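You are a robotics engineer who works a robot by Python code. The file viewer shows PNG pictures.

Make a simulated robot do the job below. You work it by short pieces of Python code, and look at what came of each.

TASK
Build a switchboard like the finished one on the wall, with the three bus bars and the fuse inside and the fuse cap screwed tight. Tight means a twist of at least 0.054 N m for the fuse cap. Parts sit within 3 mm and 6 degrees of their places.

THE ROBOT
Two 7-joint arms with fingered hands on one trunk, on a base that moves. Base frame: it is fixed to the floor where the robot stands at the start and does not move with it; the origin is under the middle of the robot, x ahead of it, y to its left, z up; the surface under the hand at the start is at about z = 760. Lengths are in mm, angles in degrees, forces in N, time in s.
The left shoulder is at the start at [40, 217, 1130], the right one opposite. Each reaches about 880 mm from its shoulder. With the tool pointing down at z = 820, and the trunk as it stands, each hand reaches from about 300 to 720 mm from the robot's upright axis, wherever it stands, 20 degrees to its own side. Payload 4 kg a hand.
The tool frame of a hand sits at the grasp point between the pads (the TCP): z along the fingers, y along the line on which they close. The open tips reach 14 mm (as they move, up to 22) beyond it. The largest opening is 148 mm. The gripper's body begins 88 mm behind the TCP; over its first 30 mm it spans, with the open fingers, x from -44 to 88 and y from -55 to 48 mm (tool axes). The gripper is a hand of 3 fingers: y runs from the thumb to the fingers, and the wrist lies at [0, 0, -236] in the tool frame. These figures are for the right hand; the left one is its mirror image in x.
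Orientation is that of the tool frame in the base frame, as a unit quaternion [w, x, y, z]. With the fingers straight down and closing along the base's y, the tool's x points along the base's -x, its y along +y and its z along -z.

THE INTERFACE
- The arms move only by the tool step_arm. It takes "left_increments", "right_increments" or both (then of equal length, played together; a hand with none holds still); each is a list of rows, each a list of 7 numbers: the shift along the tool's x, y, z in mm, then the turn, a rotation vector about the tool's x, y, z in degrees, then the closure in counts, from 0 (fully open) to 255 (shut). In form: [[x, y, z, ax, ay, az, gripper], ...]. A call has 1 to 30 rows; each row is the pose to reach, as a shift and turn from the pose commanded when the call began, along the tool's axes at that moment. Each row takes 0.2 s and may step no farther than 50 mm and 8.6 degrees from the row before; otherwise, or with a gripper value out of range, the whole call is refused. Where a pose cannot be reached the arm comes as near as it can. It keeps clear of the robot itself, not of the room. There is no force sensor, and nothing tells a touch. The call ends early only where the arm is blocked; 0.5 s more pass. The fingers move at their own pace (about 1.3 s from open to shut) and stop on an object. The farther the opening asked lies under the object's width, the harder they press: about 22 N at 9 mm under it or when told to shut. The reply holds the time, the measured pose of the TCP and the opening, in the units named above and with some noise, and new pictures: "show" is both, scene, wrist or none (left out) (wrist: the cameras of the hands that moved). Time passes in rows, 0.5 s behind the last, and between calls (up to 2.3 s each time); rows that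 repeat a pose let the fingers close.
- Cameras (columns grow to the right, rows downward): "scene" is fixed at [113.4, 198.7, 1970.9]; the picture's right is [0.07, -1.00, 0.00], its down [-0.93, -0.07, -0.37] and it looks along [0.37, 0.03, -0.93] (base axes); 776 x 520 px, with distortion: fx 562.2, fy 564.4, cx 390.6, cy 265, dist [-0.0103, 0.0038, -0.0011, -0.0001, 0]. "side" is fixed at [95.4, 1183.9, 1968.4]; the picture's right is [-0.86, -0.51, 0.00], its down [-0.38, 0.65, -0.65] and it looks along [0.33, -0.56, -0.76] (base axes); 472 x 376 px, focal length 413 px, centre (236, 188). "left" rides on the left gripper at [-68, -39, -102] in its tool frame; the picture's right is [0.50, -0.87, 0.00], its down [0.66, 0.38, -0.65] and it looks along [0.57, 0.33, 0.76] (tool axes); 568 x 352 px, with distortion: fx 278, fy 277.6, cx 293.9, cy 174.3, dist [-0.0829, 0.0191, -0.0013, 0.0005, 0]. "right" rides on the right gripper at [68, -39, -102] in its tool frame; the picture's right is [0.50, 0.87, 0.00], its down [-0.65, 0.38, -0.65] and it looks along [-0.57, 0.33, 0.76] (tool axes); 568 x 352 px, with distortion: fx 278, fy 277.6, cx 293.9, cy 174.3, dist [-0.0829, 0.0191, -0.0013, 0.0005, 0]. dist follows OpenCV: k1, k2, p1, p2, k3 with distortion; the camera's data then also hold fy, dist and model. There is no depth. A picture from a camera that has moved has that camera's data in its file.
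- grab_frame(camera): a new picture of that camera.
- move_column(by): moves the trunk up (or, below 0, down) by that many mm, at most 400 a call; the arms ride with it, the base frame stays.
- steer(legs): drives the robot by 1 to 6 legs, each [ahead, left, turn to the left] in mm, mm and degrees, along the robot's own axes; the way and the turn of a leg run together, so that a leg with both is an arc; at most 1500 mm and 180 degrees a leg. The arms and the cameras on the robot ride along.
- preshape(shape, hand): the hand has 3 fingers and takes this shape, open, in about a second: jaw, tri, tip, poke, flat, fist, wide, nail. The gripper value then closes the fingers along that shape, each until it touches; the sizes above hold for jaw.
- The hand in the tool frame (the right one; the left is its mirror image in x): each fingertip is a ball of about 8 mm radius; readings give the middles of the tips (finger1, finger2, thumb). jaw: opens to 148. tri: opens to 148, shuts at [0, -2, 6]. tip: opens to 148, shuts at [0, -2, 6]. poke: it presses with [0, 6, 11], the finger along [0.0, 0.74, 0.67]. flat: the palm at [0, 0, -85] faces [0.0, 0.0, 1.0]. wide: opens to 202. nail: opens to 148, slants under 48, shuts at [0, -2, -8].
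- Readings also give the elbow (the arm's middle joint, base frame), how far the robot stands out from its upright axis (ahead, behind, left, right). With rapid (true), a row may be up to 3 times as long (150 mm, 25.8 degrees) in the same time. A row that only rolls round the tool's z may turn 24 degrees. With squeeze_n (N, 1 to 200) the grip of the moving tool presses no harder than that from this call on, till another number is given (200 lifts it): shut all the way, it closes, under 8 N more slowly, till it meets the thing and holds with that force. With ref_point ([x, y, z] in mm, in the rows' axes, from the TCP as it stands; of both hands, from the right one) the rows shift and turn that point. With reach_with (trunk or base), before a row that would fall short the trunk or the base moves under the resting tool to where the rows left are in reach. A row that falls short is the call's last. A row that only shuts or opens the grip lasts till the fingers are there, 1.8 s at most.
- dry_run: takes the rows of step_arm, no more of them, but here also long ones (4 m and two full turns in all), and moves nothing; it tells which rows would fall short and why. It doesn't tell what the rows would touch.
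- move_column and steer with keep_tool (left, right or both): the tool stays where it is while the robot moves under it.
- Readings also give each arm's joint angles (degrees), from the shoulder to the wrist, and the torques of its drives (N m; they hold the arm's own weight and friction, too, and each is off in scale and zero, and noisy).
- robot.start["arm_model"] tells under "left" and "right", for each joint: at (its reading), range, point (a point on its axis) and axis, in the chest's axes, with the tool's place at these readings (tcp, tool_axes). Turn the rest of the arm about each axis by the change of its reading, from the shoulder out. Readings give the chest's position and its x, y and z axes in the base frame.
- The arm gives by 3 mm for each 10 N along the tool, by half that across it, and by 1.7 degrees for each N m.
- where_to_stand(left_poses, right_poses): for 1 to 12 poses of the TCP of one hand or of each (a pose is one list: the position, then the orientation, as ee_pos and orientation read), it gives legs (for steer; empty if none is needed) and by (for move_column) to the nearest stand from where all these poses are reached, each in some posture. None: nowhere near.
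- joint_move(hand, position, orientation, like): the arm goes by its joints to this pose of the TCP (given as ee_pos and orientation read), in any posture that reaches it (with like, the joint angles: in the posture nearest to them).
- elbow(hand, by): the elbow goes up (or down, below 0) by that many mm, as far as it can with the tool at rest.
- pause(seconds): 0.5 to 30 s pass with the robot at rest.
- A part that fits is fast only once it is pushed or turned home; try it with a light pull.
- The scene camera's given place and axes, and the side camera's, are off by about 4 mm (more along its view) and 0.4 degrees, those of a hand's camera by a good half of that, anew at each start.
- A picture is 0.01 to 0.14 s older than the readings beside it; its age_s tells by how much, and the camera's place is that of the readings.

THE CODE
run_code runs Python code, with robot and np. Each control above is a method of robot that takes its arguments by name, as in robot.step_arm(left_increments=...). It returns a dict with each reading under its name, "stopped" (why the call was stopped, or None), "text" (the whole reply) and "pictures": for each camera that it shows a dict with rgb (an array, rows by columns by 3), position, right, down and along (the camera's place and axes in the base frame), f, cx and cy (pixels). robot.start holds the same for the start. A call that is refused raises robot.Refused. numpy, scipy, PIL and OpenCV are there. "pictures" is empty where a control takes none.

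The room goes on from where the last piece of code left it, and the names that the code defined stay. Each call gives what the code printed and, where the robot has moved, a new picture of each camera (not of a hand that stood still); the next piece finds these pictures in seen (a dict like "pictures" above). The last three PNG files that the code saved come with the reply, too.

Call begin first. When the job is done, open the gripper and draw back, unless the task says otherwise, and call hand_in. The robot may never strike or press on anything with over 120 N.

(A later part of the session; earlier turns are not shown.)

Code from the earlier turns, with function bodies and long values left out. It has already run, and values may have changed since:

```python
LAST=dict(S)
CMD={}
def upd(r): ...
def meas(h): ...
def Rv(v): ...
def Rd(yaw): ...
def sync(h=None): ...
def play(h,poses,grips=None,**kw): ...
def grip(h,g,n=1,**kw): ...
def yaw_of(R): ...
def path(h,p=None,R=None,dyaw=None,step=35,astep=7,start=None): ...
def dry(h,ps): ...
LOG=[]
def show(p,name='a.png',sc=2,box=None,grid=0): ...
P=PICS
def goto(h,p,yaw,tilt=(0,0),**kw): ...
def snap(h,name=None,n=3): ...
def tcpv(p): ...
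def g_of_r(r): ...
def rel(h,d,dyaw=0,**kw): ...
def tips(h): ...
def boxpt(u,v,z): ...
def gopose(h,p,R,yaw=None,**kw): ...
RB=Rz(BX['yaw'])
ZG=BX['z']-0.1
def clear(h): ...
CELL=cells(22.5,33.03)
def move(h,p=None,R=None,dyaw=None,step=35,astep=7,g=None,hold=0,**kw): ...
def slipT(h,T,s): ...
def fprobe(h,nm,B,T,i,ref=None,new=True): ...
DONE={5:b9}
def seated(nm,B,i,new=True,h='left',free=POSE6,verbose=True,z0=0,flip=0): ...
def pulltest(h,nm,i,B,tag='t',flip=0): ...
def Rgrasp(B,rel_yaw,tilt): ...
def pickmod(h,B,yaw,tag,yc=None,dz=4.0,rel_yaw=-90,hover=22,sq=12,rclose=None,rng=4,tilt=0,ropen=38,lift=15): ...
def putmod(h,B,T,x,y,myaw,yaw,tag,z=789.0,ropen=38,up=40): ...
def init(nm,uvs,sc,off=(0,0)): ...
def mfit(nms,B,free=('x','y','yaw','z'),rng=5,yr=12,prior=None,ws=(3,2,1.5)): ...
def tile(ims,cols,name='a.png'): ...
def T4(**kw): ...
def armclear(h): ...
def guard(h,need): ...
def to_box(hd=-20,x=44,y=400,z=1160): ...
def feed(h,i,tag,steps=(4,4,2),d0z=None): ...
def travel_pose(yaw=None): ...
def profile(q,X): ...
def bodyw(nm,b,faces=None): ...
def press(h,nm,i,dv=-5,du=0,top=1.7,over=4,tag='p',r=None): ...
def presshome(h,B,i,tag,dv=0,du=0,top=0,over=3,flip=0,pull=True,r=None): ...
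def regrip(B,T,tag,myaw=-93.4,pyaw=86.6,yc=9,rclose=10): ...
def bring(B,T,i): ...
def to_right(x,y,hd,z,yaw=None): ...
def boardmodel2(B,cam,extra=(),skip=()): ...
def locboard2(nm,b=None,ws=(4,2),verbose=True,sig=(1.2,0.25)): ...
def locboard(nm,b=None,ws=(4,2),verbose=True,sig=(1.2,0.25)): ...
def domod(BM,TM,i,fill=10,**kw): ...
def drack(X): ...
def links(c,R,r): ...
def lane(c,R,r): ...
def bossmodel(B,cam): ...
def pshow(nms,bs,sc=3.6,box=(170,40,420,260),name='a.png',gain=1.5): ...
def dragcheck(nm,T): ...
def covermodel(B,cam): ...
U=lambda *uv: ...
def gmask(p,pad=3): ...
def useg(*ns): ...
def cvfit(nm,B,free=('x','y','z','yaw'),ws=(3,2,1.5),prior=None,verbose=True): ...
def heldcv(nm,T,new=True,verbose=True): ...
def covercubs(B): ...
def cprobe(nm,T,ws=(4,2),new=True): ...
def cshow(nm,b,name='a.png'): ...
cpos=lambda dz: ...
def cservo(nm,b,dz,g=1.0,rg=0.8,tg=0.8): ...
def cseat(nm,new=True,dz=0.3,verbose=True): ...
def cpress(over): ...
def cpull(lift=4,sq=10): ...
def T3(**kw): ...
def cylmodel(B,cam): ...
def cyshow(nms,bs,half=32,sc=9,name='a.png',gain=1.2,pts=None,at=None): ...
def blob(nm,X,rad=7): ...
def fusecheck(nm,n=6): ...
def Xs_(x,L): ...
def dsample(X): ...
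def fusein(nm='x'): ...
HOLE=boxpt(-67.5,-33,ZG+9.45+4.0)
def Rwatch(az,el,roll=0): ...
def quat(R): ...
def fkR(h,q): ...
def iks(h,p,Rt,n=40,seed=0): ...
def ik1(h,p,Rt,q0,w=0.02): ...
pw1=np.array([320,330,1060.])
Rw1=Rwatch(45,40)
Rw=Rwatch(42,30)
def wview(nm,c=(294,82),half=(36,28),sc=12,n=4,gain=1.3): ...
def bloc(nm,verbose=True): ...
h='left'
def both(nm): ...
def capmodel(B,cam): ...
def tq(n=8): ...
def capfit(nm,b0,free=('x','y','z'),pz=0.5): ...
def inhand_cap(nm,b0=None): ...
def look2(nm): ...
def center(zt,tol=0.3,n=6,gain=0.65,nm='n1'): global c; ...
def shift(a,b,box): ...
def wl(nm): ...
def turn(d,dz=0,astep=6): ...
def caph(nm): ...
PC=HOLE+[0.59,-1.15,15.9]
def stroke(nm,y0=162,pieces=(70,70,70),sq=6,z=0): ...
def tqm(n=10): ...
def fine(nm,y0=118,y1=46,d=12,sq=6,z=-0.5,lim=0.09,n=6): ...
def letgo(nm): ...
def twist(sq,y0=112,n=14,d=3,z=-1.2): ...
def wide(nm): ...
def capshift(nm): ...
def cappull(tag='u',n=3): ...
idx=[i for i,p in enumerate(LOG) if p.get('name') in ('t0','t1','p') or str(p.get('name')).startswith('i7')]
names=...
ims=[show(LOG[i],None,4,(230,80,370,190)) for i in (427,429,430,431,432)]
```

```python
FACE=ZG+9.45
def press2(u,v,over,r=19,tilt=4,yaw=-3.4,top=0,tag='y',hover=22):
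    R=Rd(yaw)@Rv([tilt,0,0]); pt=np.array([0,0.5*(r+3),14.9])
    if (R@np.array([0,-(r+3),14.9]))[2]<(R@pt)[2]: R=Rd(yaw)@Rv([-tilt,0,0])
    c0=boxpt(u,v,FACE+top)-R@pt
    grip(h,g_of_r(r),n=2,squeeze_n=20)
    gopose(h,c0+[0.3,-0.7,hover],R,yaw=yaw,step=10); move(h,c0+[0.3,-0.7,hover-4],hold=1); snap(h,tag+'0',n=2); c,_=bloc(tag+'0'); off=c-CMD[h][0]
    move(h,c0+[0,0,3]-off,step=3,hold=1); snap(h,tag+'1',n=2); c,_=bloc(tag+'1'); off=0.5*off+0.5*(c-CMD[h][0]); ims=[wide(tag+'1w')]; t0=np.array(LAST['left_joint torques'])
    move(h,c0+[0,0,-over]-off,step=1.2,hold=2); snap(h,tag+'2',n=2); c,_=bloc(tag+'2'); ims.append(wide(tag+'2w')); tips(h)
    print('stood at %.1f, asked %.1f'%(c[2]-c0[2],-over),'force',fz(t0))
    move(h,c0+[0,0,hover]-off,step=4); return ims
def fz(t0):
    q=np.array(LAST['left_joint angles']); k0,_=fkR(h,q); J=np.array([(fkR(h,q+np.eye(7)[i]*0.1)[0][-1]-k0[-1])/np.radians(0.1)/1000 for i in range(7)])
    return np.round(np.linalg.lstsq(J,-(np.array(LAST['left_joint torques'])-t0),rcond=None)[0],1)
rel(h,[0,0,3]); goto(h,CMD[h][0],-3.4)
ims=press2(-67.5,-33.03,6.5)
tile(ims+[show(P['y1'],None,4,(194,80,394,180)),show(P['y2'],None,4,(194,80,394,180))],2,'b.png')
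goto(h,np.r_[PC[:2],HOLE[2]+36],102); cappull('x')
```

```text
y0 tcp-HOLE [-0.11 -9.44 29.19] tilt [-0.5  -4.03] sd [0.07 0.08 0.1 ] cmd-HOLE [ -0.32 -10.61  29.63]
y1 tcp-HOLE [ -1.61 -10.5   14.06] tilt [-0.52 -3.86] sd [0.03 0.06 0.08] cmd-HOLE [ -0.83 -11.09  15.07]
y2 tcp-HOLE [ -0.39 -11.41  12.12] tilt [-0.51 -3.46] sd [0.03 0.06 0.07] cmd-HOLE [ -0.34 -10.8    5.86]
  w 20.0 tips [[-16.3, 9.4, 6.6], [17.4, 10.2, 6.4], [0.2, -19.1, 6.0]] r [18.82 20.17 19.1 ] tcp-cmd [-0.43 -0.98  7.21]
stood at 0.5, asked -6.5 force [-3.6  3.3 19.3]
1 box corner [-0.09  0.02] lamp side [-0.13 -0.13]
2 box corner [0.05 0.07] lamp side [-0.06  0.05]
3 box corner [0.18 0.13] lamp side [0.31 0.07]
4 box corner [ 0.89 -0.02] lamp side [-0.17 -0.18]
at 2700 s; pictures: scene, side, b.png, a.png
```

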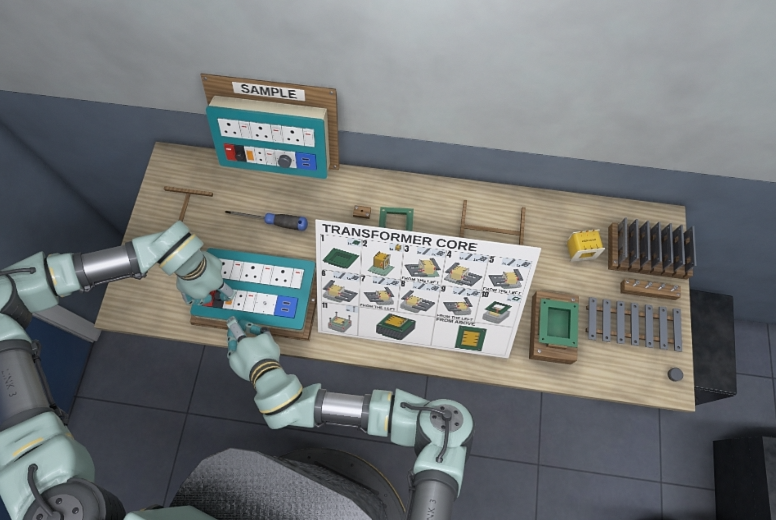

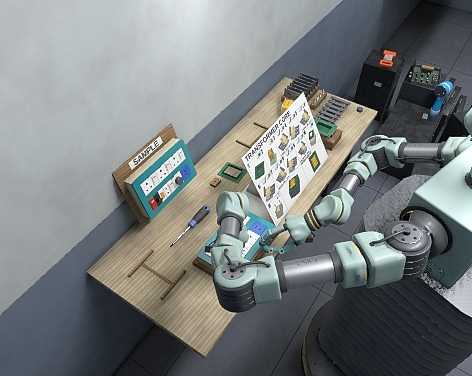

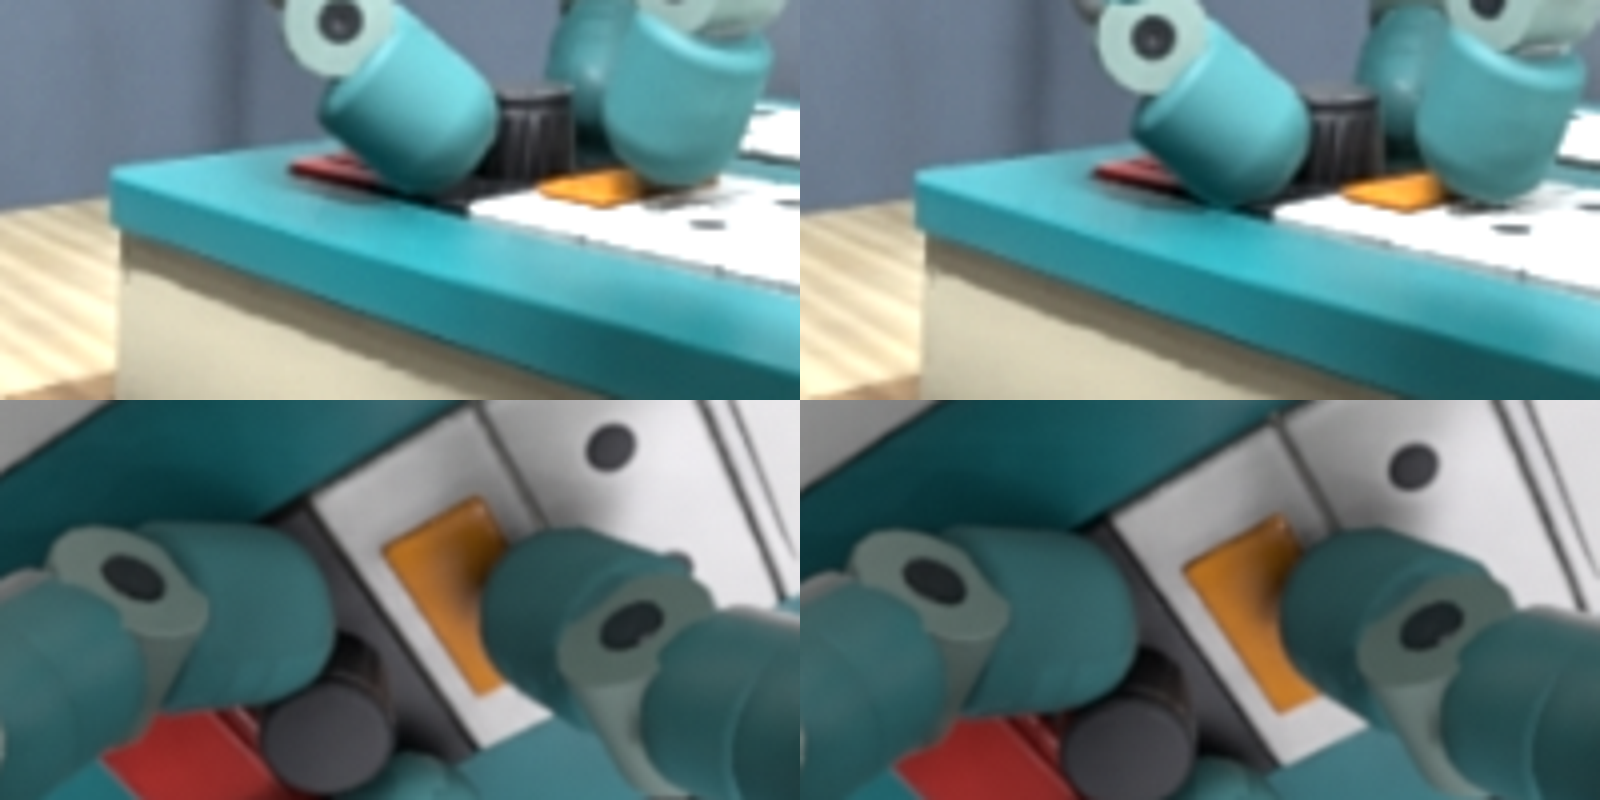

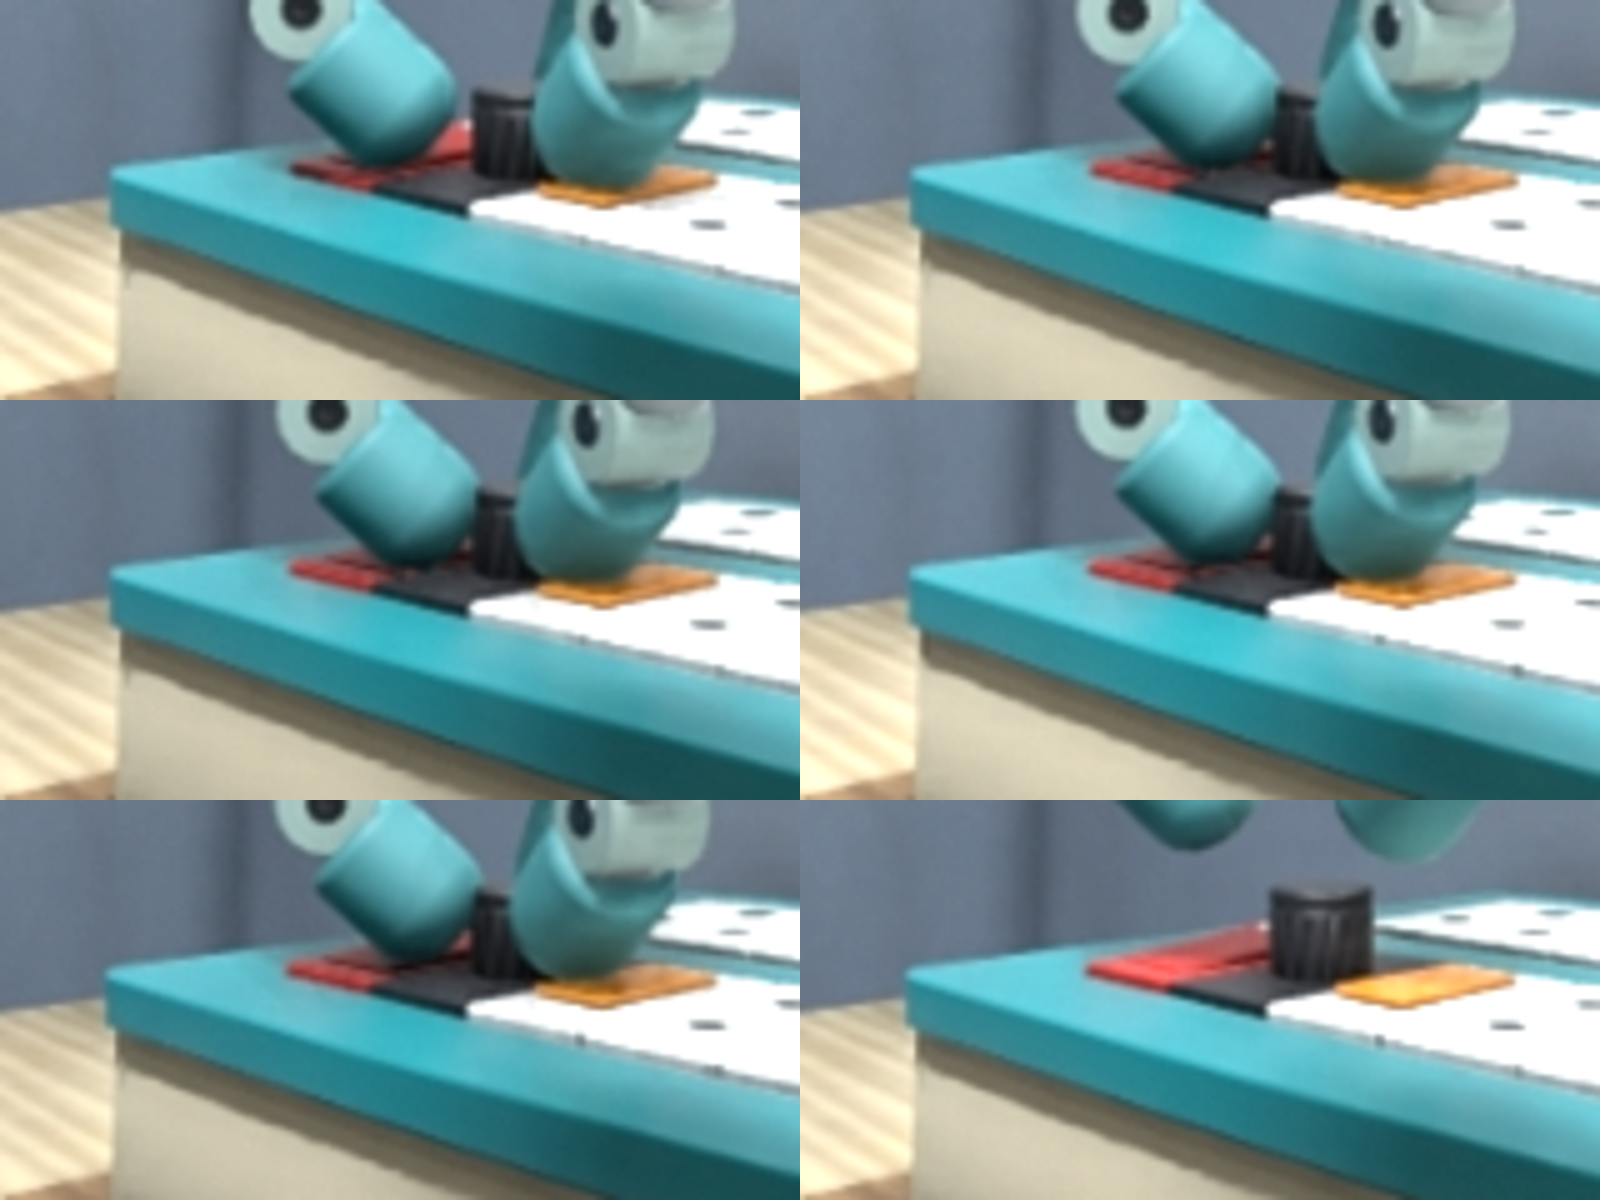

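```python
v=twist(12,y0=114,n=14,d=3,z=-1.3); ims=[wide('z0')]
grip(h,g_of_r(19),n=2); rel(h,[0,0,20],step=6,hold=1); ims.append(wide('z1')); tile(ims,2,'b.png')
goto(h,np.r_[PC[:2],HOLE[2]+36],102); cappull('x')
```

```text
zero 0.007 gripped 0.001 tcp-HOLE [ 2.1 -2.3 12. ]
  w 11.2 tips [[-13.5, 7.0, 7.6], [10.7, 5.9, 6.1], [0.0, -13.0, 5.2]] r [15.21 12.22 13.  ] tcp-cmd [ 1.54 -1.13 -2.63]
after each step [-0.01  0.02 -0.07 -0.03 -0.08 -0.12 -0.09 -0.1  -0.08 -0.05 -0.11 -0.03 -0.08 -0.04] mean-zero -0.085
at rest [-0.08 -0.06 -0.07 -0.01 -0.04 -0.07 -0.06 -0.09 -0.04 -0.04] mean-zero -0.063
  w 11.5 tips [[-11.4, 8.0, 6.1], [11.0, 4.9, 5.6], [0.3, -10.4, 5.1]] r [13.93 12.04 10.4 ] tcp-cmd [-0.16  0.77 -0.33]
1 box corner [-0.11  0.02] lamp side [-0.23 -0.16]
2 box corner [0.02 0.05] lamp side [-0.1 -0.1]
3 box corner [-0.    0.05] lamp side [-0.21 -0.1 ]
4 box corner [-0.05  0.09] lamp side [-0.25 -0.12]
at 2752 s; pictures: scene, side, b.png, a.png
```

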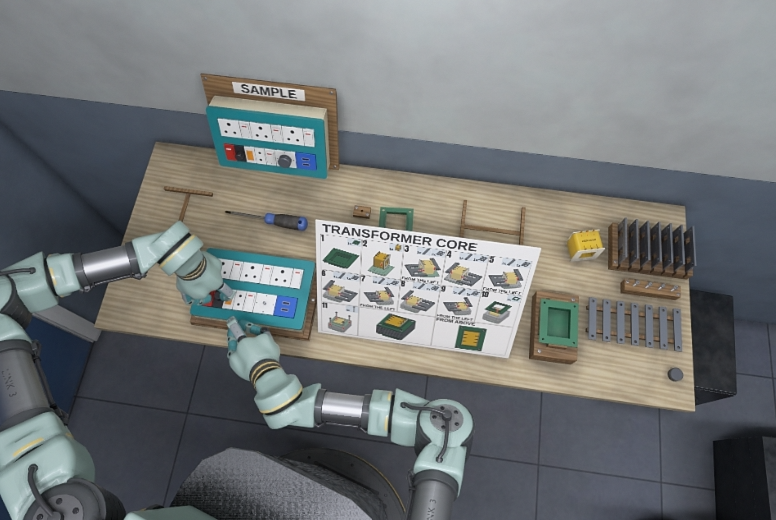

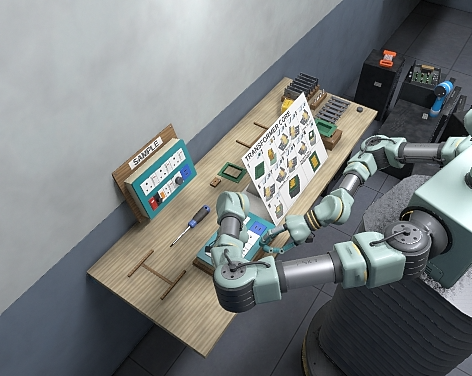

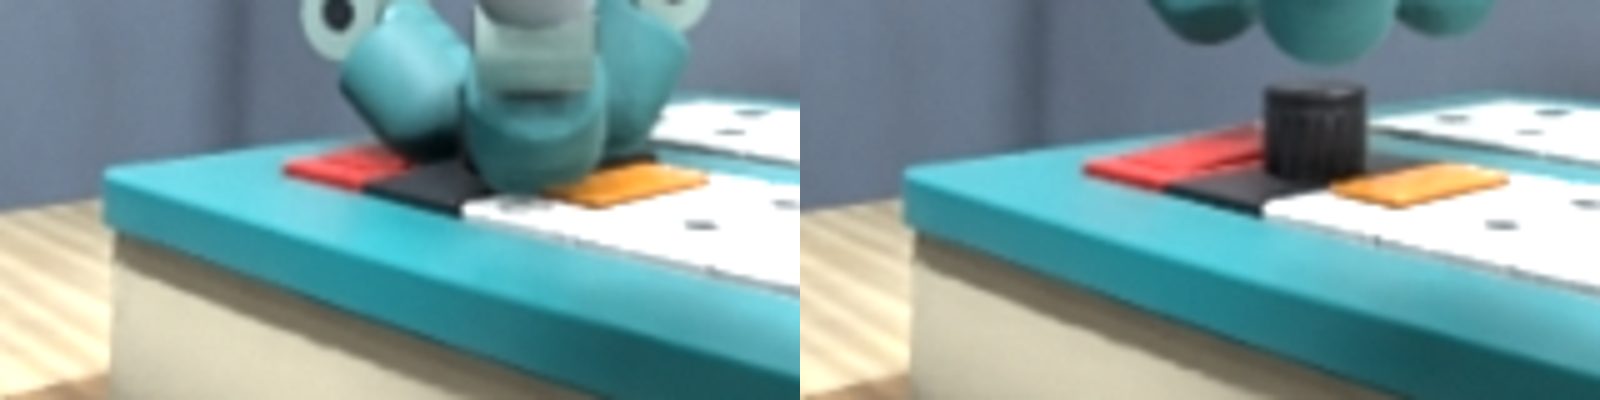

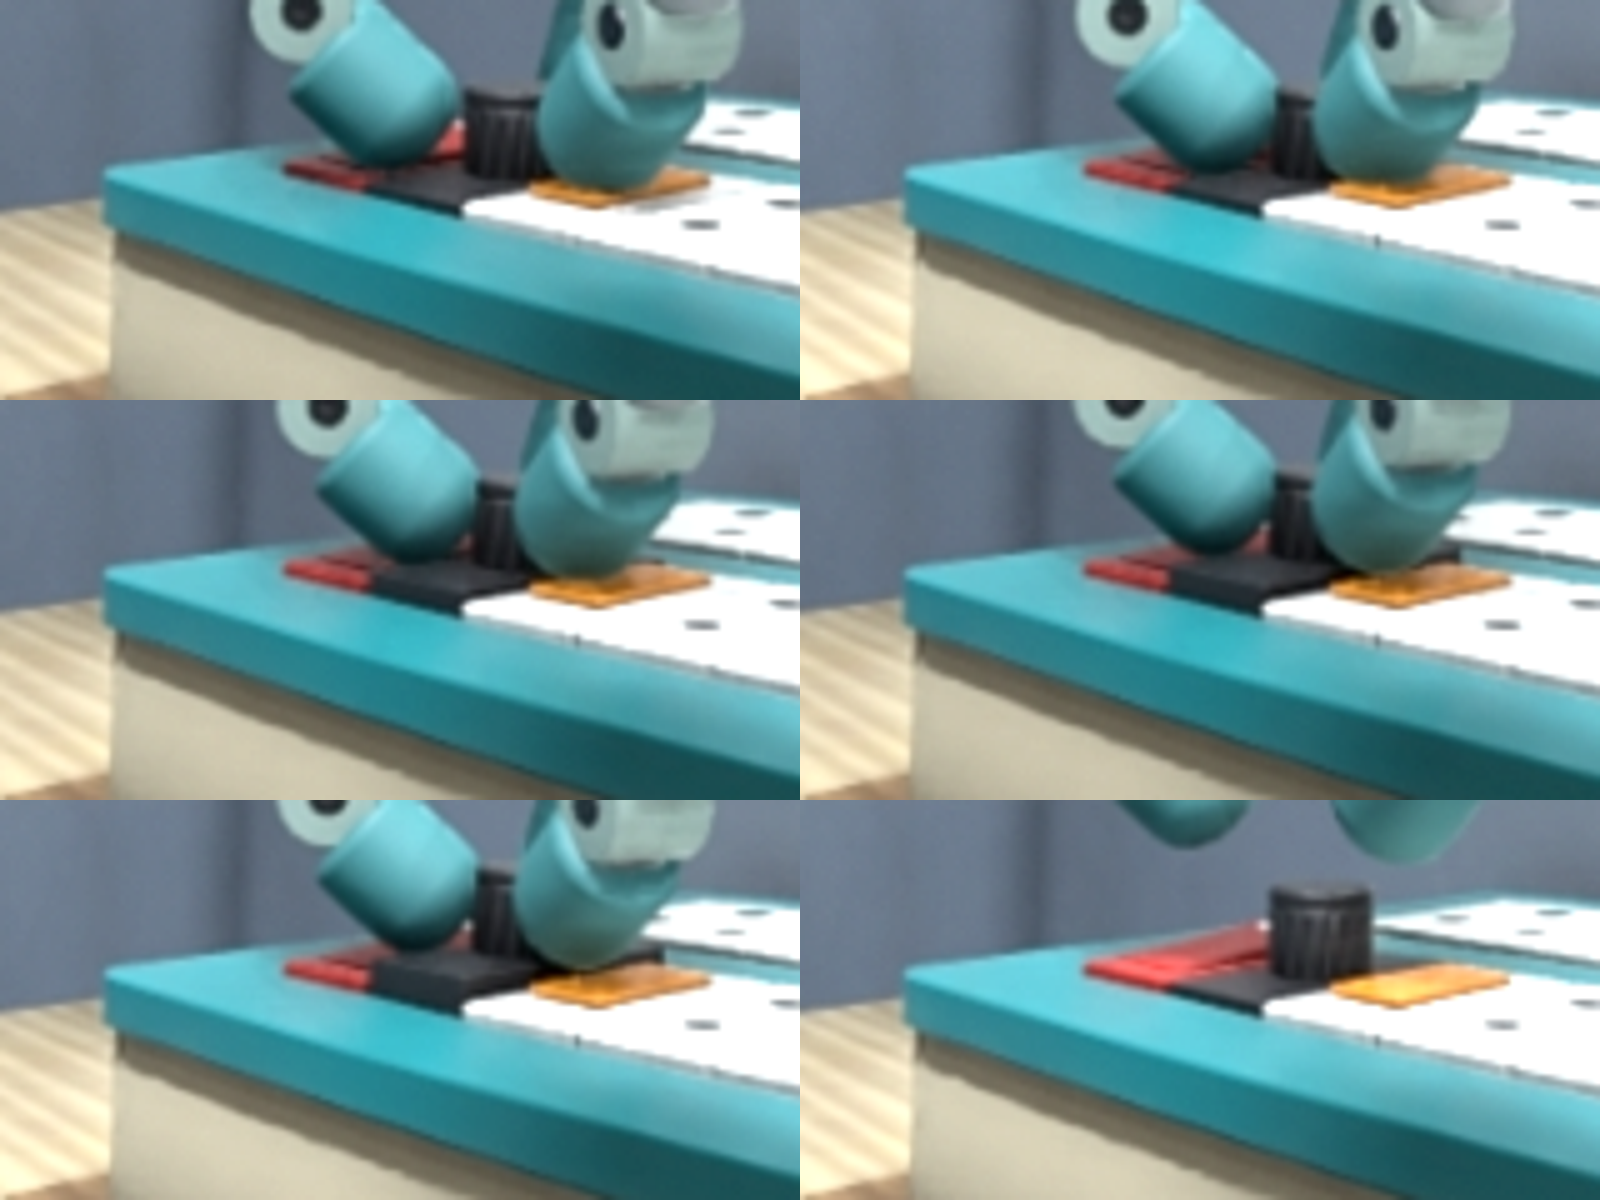

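```python
rel(h,[0,0,3]); goto(h,CMD[h][0],-3.4)
ims=press2(-67.5,-33.03,6.5); tile(ims,2,'b.png')
goto(h,np.r_[PC[:2],HOLE[2]+36],102); cappull('x')
```

```text
y0 tcp-HOLE [  0.22 -10.92  28.19] tilt [-0.43 -4.  ] sd [0.06 0.07 0.1 ] cmd-HOLE [ -0.32 -10.61  29.63]
y1 tcp-HOLE [-0.48 -8.58 13.98] tilt [-0.46 -3.87] sd [0.03 0.07 0.08] cmd-HOLE [-1.16 -9.61 16.07]
y2 tcp-HOLE [-0.31 -9.21 11.94] tilt [-0.24 -3.45] sd [0.03 0.06 0.08] cmd-HOLE [ -1.23 -10.27   6.9 ]
  w 21.4 tips [[-15.8, 9.5, 5.3], [15.7, 9.9, 5.7], [0.2, -18.6, 6.8]] r [18.44 18.56 18.6 ] tcp-cmd [-0.34  2.09  5.48]
stood at 0.3, asked -6.5 force [-4.2  7.2 18.5]
1 box corner [0.07 0.08] lamp side [-0.1  -0.04]
2 box corner [0.09 0.12] lamp side [-0.13 -0.03]
3 box corner [0.18 0.18] lamp side [0.27 0.14]
4 box corner [-0.27  0.25] lamp side [-0.24  0.18]
at 2785 s; pictures: scene, side, b.png, a.png
```

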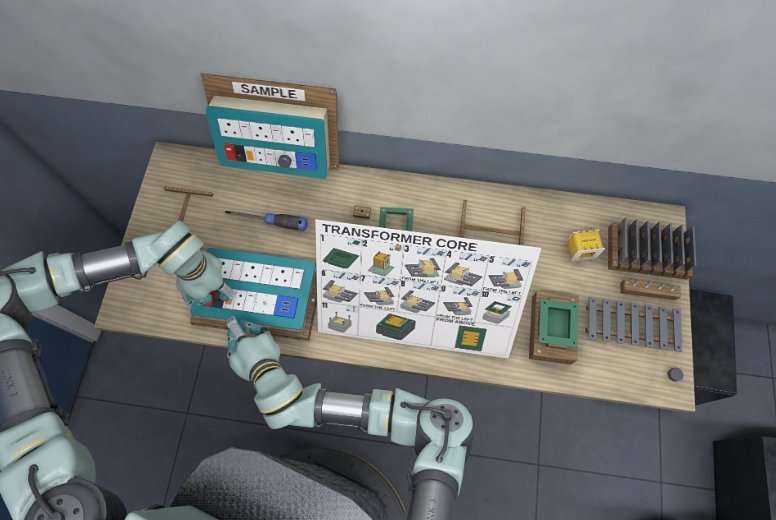

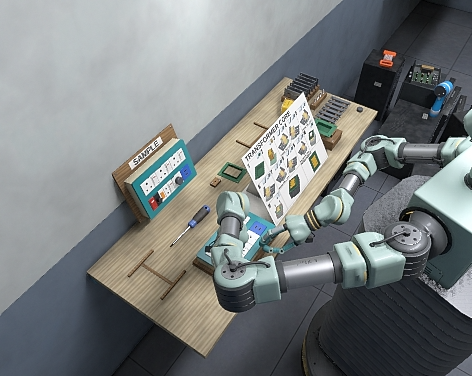

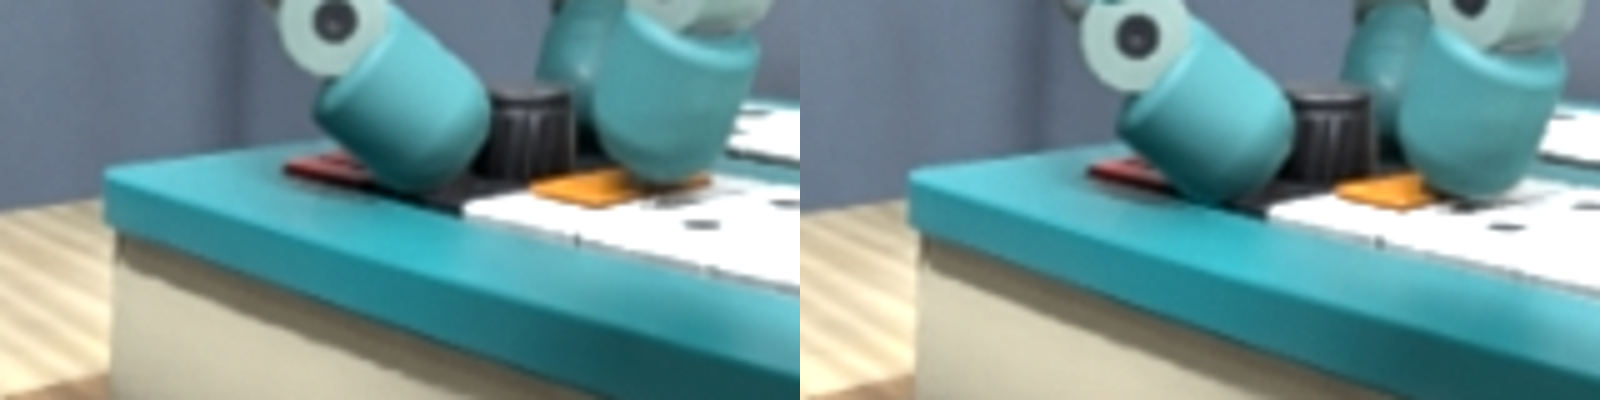

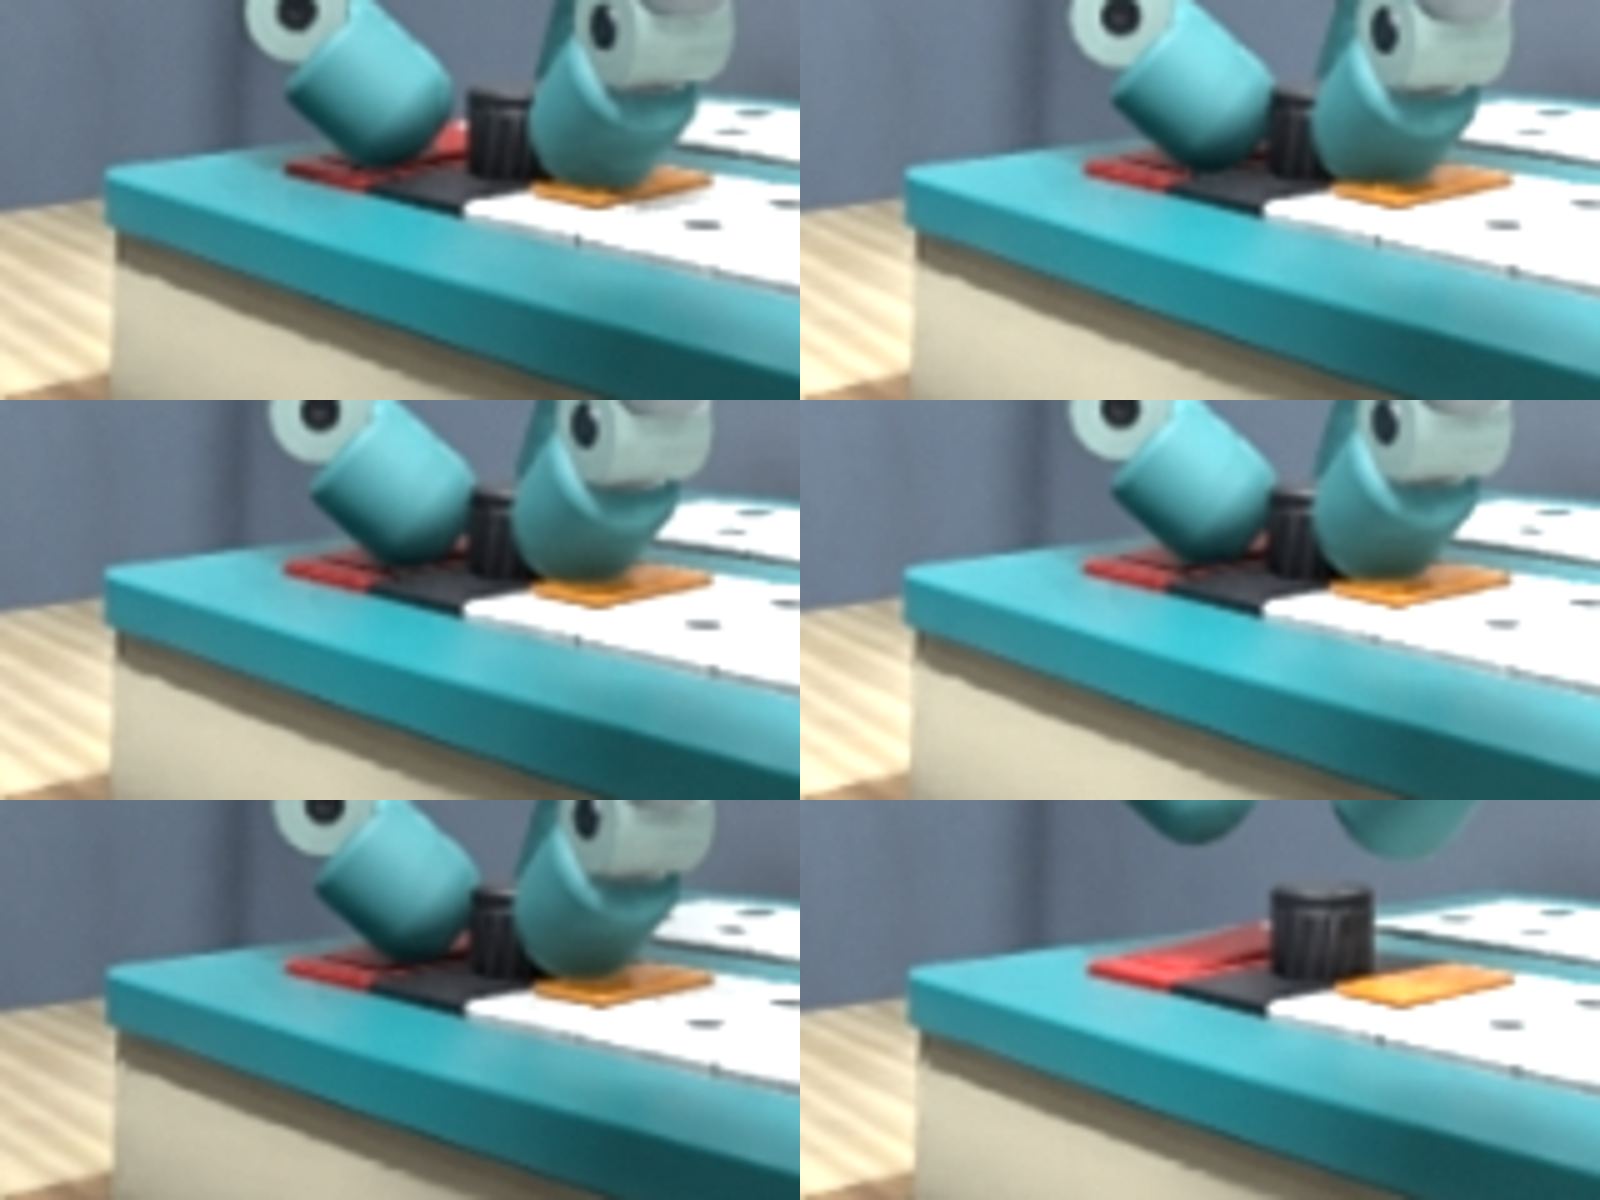

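```python
rel(h,[0,0,90])
ps=path('right',[335,480,950],Rw,None,step=25); ps+=path('right',pw1,Rw1,None,step=30,astep=5,start=ps[-1])
t=dry('right',ps); print(t[:200])
if 'fall short' not in t: play('right',ps); print(LAST['right_joint angles'])
```

```text
every row is in reach
right fingertips at the last pose, as now bent (base frame): [[315.0, 337.0, 1052.0], [327.0, 338.0, 1063.0], [326.0, 325.0, 1052.0]]
[92.6, 28.6, -90.7, 134.8, 70.4, -63.1, 11.3]
at 2789 s; pictures: scene, right, left, side
```

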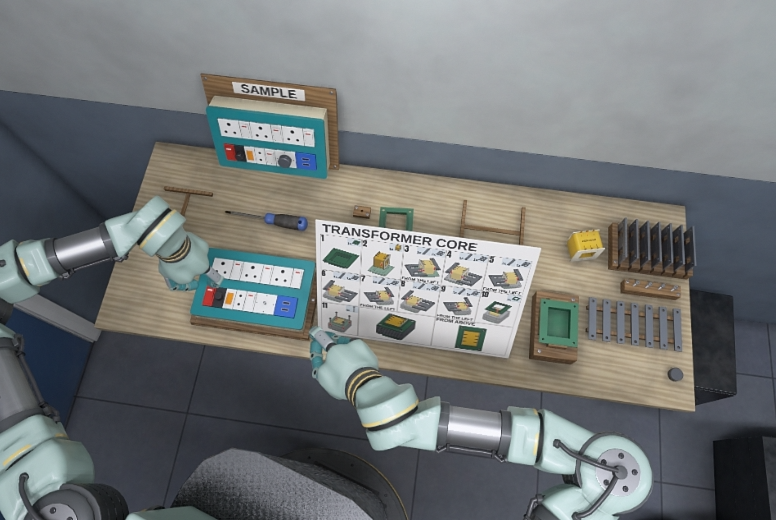

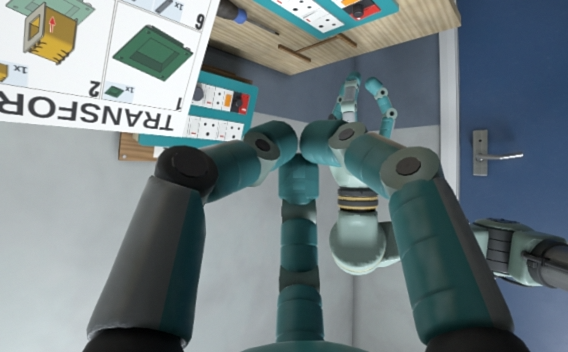

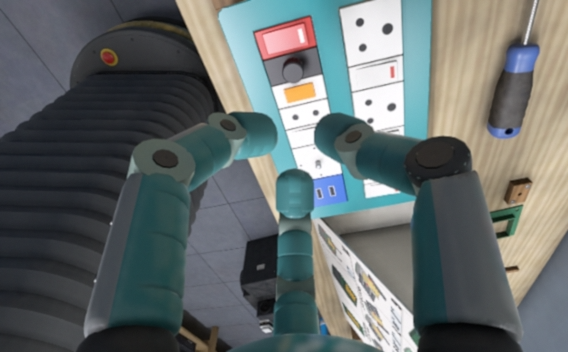

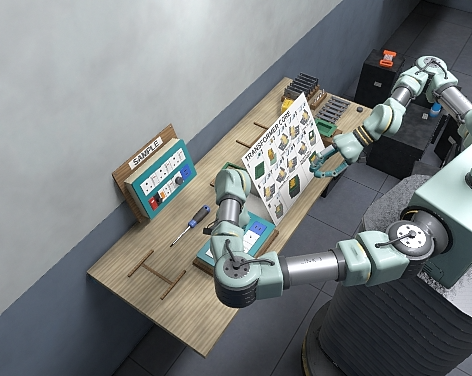

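```python
r=upd(robot.joint_move(hand='right',position=[99.4,41.2,1183.8],orientation=quat(Rd(10.1)),like=[122.5,59.1,-75.9,126.4,-106.6,144.2,80.2])); sync('right'); print(meas('right')[0],LAST['right_joint angles'])
SH=boxpt(33.75,-33.03,FACE); print(SH)
grip(h,g_of_r(30),n=1)
goto(h,SH+[0,0,110],86.6); clear(h); guard(h,30)
goto(h,SH+[0,0,48],86.6,step=15,hold=1); clear(h); snap(h,'r1'); bloc('r1')
goto(h,SH+[0,0,48],20,hold=1); clear(h); snap(h,'r2'); bloc('r2')
SB=dict(x=SH[0],y=SH[1],z=FACE+10,yaw=0,rx=0,ry=0,r=3,L=10,col='e',top='e',bottom=1)
cyshow(['r1','r2'],[SB,SB],half=24,sc=18,gain=1.0)
```

```text
[  99.4   40.2 1184.5] [118.3, 60.2, -75.0, 129.9, -106.4, 140.4, 84.1]
[446.15 495.91 815.23]
   clearance: card 97 (palm), wall 332 (cam), sample 241 (palm) q [87.1, 52.0, -94.5, 108.0, -125.3, 101.7, 41.4]
   clearance: card 79 (palm), wall 331 (cam), sample 224 (cam) q [79.4, 50.7, -95.1, 105.0, -128.6, 94.8, 43.8]
r1 tcp-HOLE [  -4.62 -101.58   42.73] tilt [-0.61  0.49] sd [0.11 0.12 0.09] cmd-HOLE [  -6.02 -101.07   44.  ]
   clearance: card 81 (palm), wall 293 (cam), sample 182 (cam) q [86.6, 50.1, -106.0, 105.4, -122.7, 86.6, -18.6]
r2 tcp-HOLE [ -5.73 -99.93  40.89] tilt [-0.55  0.48] sd [0.09 0.14 0.19] cmd-HOLE [  -6.02 -101.07   44.  ]
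at 2802 s; pictures: scene, right, left, side, a.png
```

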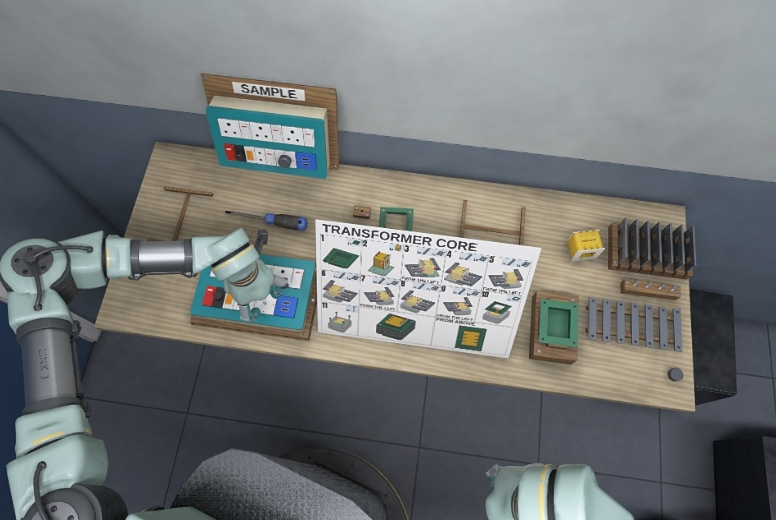

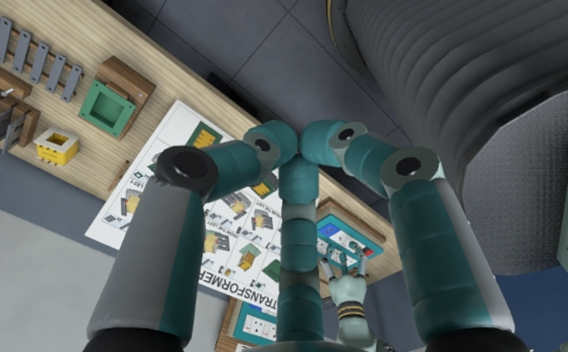

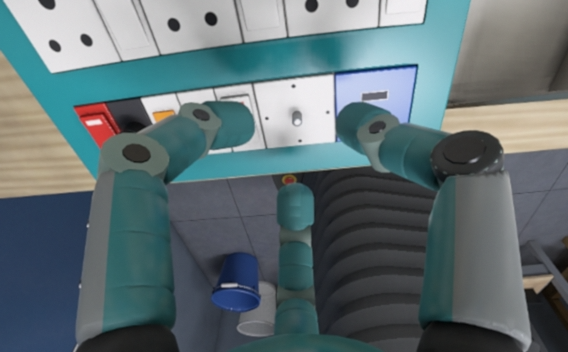

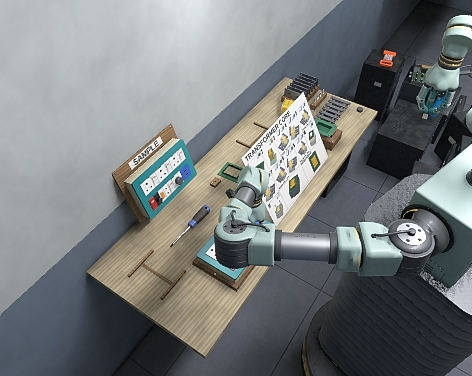

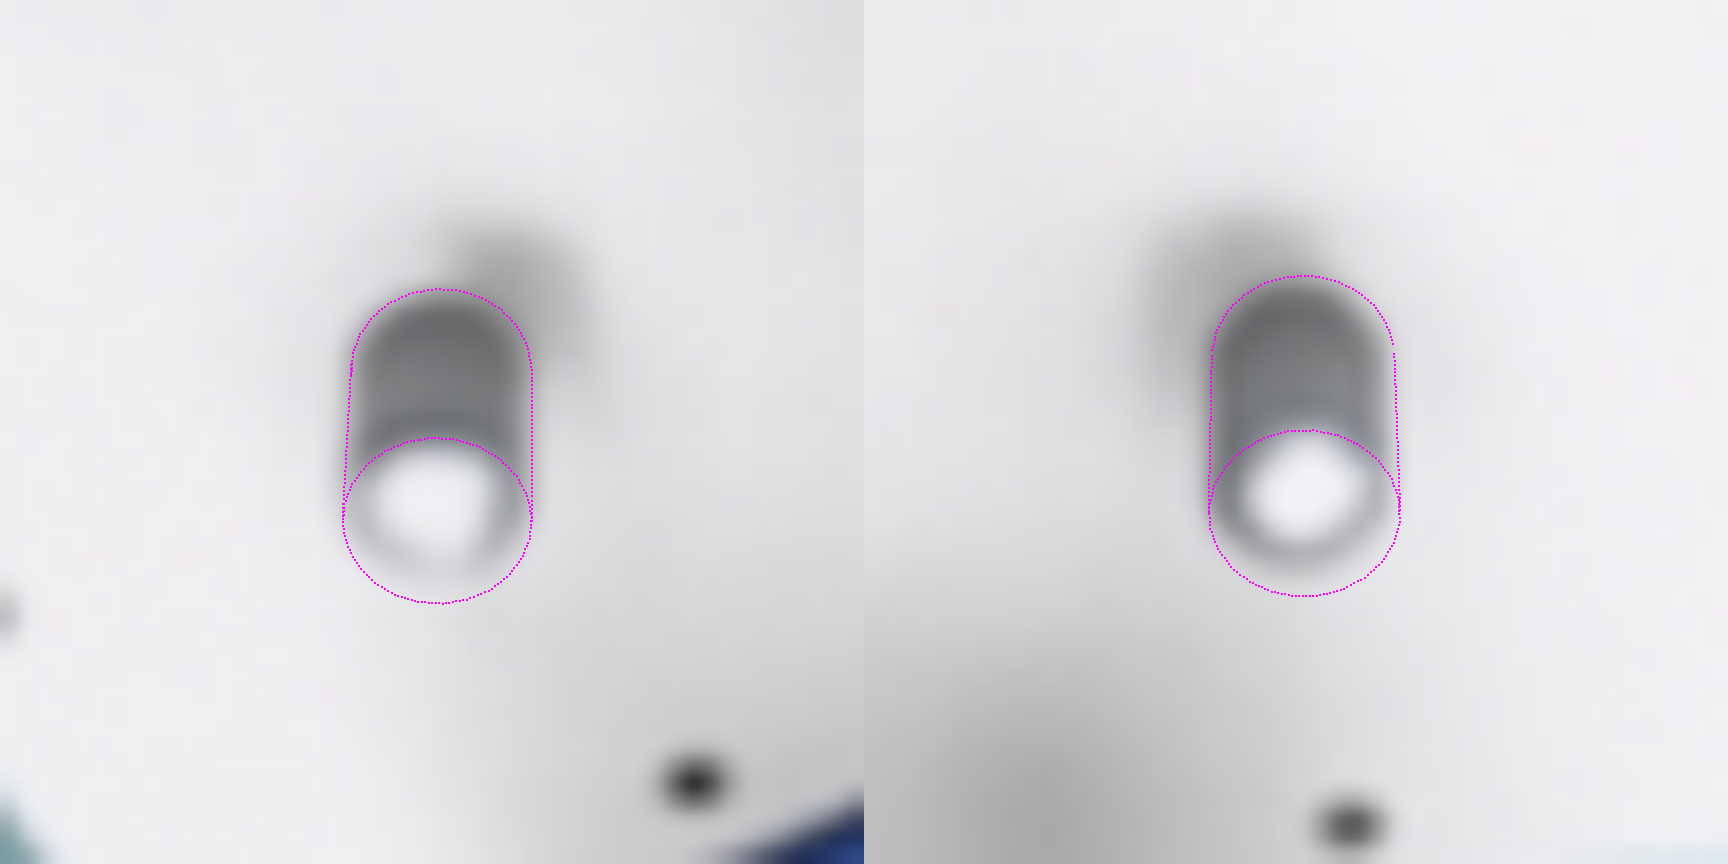

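```python
rel(h,[0,30,60],step=20); rel(h,[-10,70,40]); clear(h)
to_right(-170,-235,-38,1240,yaw=150)
print(CMD['right'][0],LAST['chest position'],LAST['left_joint angles'])
```

```text
clearance: card 194 (cam), wall 308 (cam), sample 243 (cam) q [101.5, 66.6, -106.8, 113.4, -118.9, 99.4, -34.6]
base [-167.7 -227.5  -37.4] edge gap 469.762
   clearance: card 243 (palm), wall 402 (palm), sample 525 (elbow) q [106.4, 66.6, -89.0, 120.9, -119.9, 124.8, 91.7]
[ 342.8 -199.8 1110.8] 132.45900609679762
[ -95.7 -626.1 1223.9] [-164.2, -229.2, 1242.3] [106.4, 66.6, -89.0, 120.9, -119.9, 124.8, 91.7]
at 2816 s; pictures: scene, right, left, side
```

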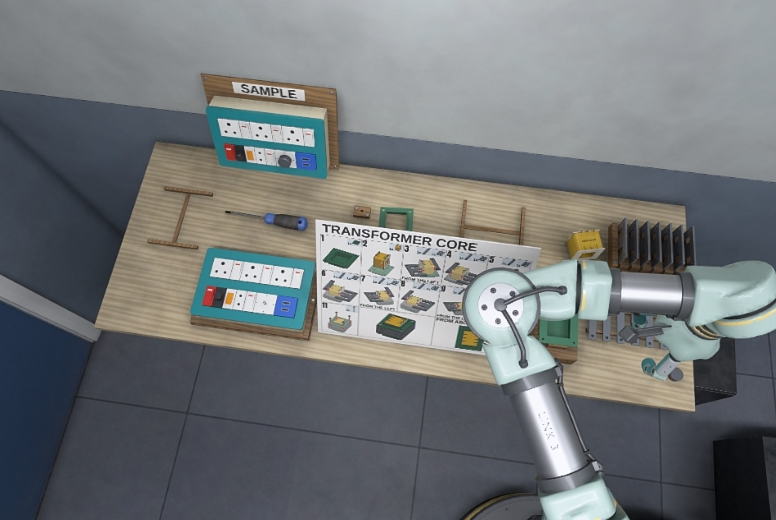

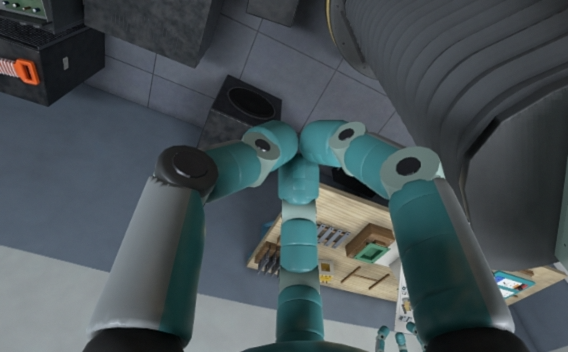

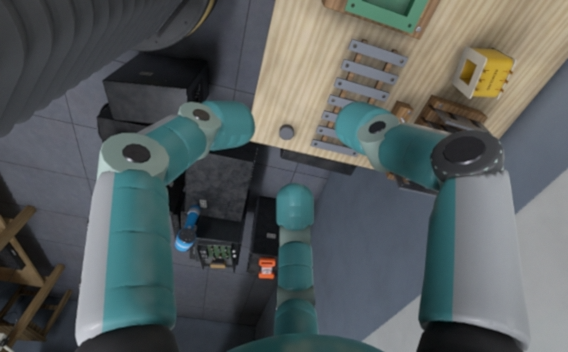

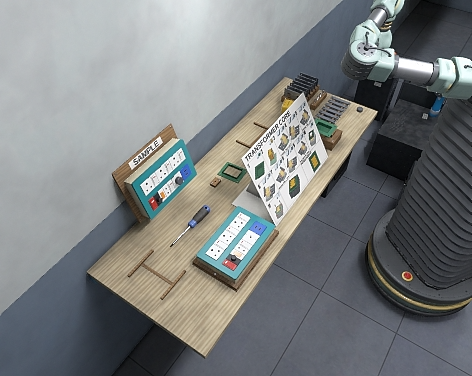

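```python
KN=np.array([371.6,-391,762.])
goto(h,[365,-380,1050],150); clear(h); guard(h,40)
print(dry(h,path(h,KN+[0,0,18]))[:200])
goto(h,KN+[0,0,150],150); clear(h); guard(h,30)
goto(h,KN+[0,0,65],150,step=20,hold=1); clear(h); snap(h,'g1')
goto(h,KN+[0,0,65],30,hold=1); clear(h); snap(h,'g2')
KB=dict(x=KN[0],y=KN[1],z=776,yaw=0,rx=0,ry=0,r=14,L=14,col='e',top='e',bottom=1)
a=cyshow(['g1','g2'],[KB,KB],half=45,sc=10)
```

```text
clearance: card 207 (elbow), wall 360 (elbow), sample 596 (elbow) q [93.3, 39.2, -86.8, 97.8, -125.9, 116.8, 117.1]
every row is in reach
left fingertips at the last pose, as now bent (base frame): [[341.0, -390.0, 774.0], [386.0, -416.0, 774.0], [386.0, -364.0, 774.0]]
   clearance: card 153 (elbow), wall 363 (palm), sample 583 (elbow) q [77.7, 36.7, -87.7, 93.0, -132.5, 103.3, 121.5]
   clearance: card 139 (elbow), wall 362 (palm), sample 587 (elbow) q [68.6, 34.1, -87.9, 85.9, -135.6, 94.6, 122.0]
   clearance: card 161 (elbow), wall 313 (cam), sample 601 (elbow) q [79.3, 33.1, -106.2, 86.1, -120.9, 80.1, 10.7]
at 2826 s; pictures: scene, left, side, a.png
```

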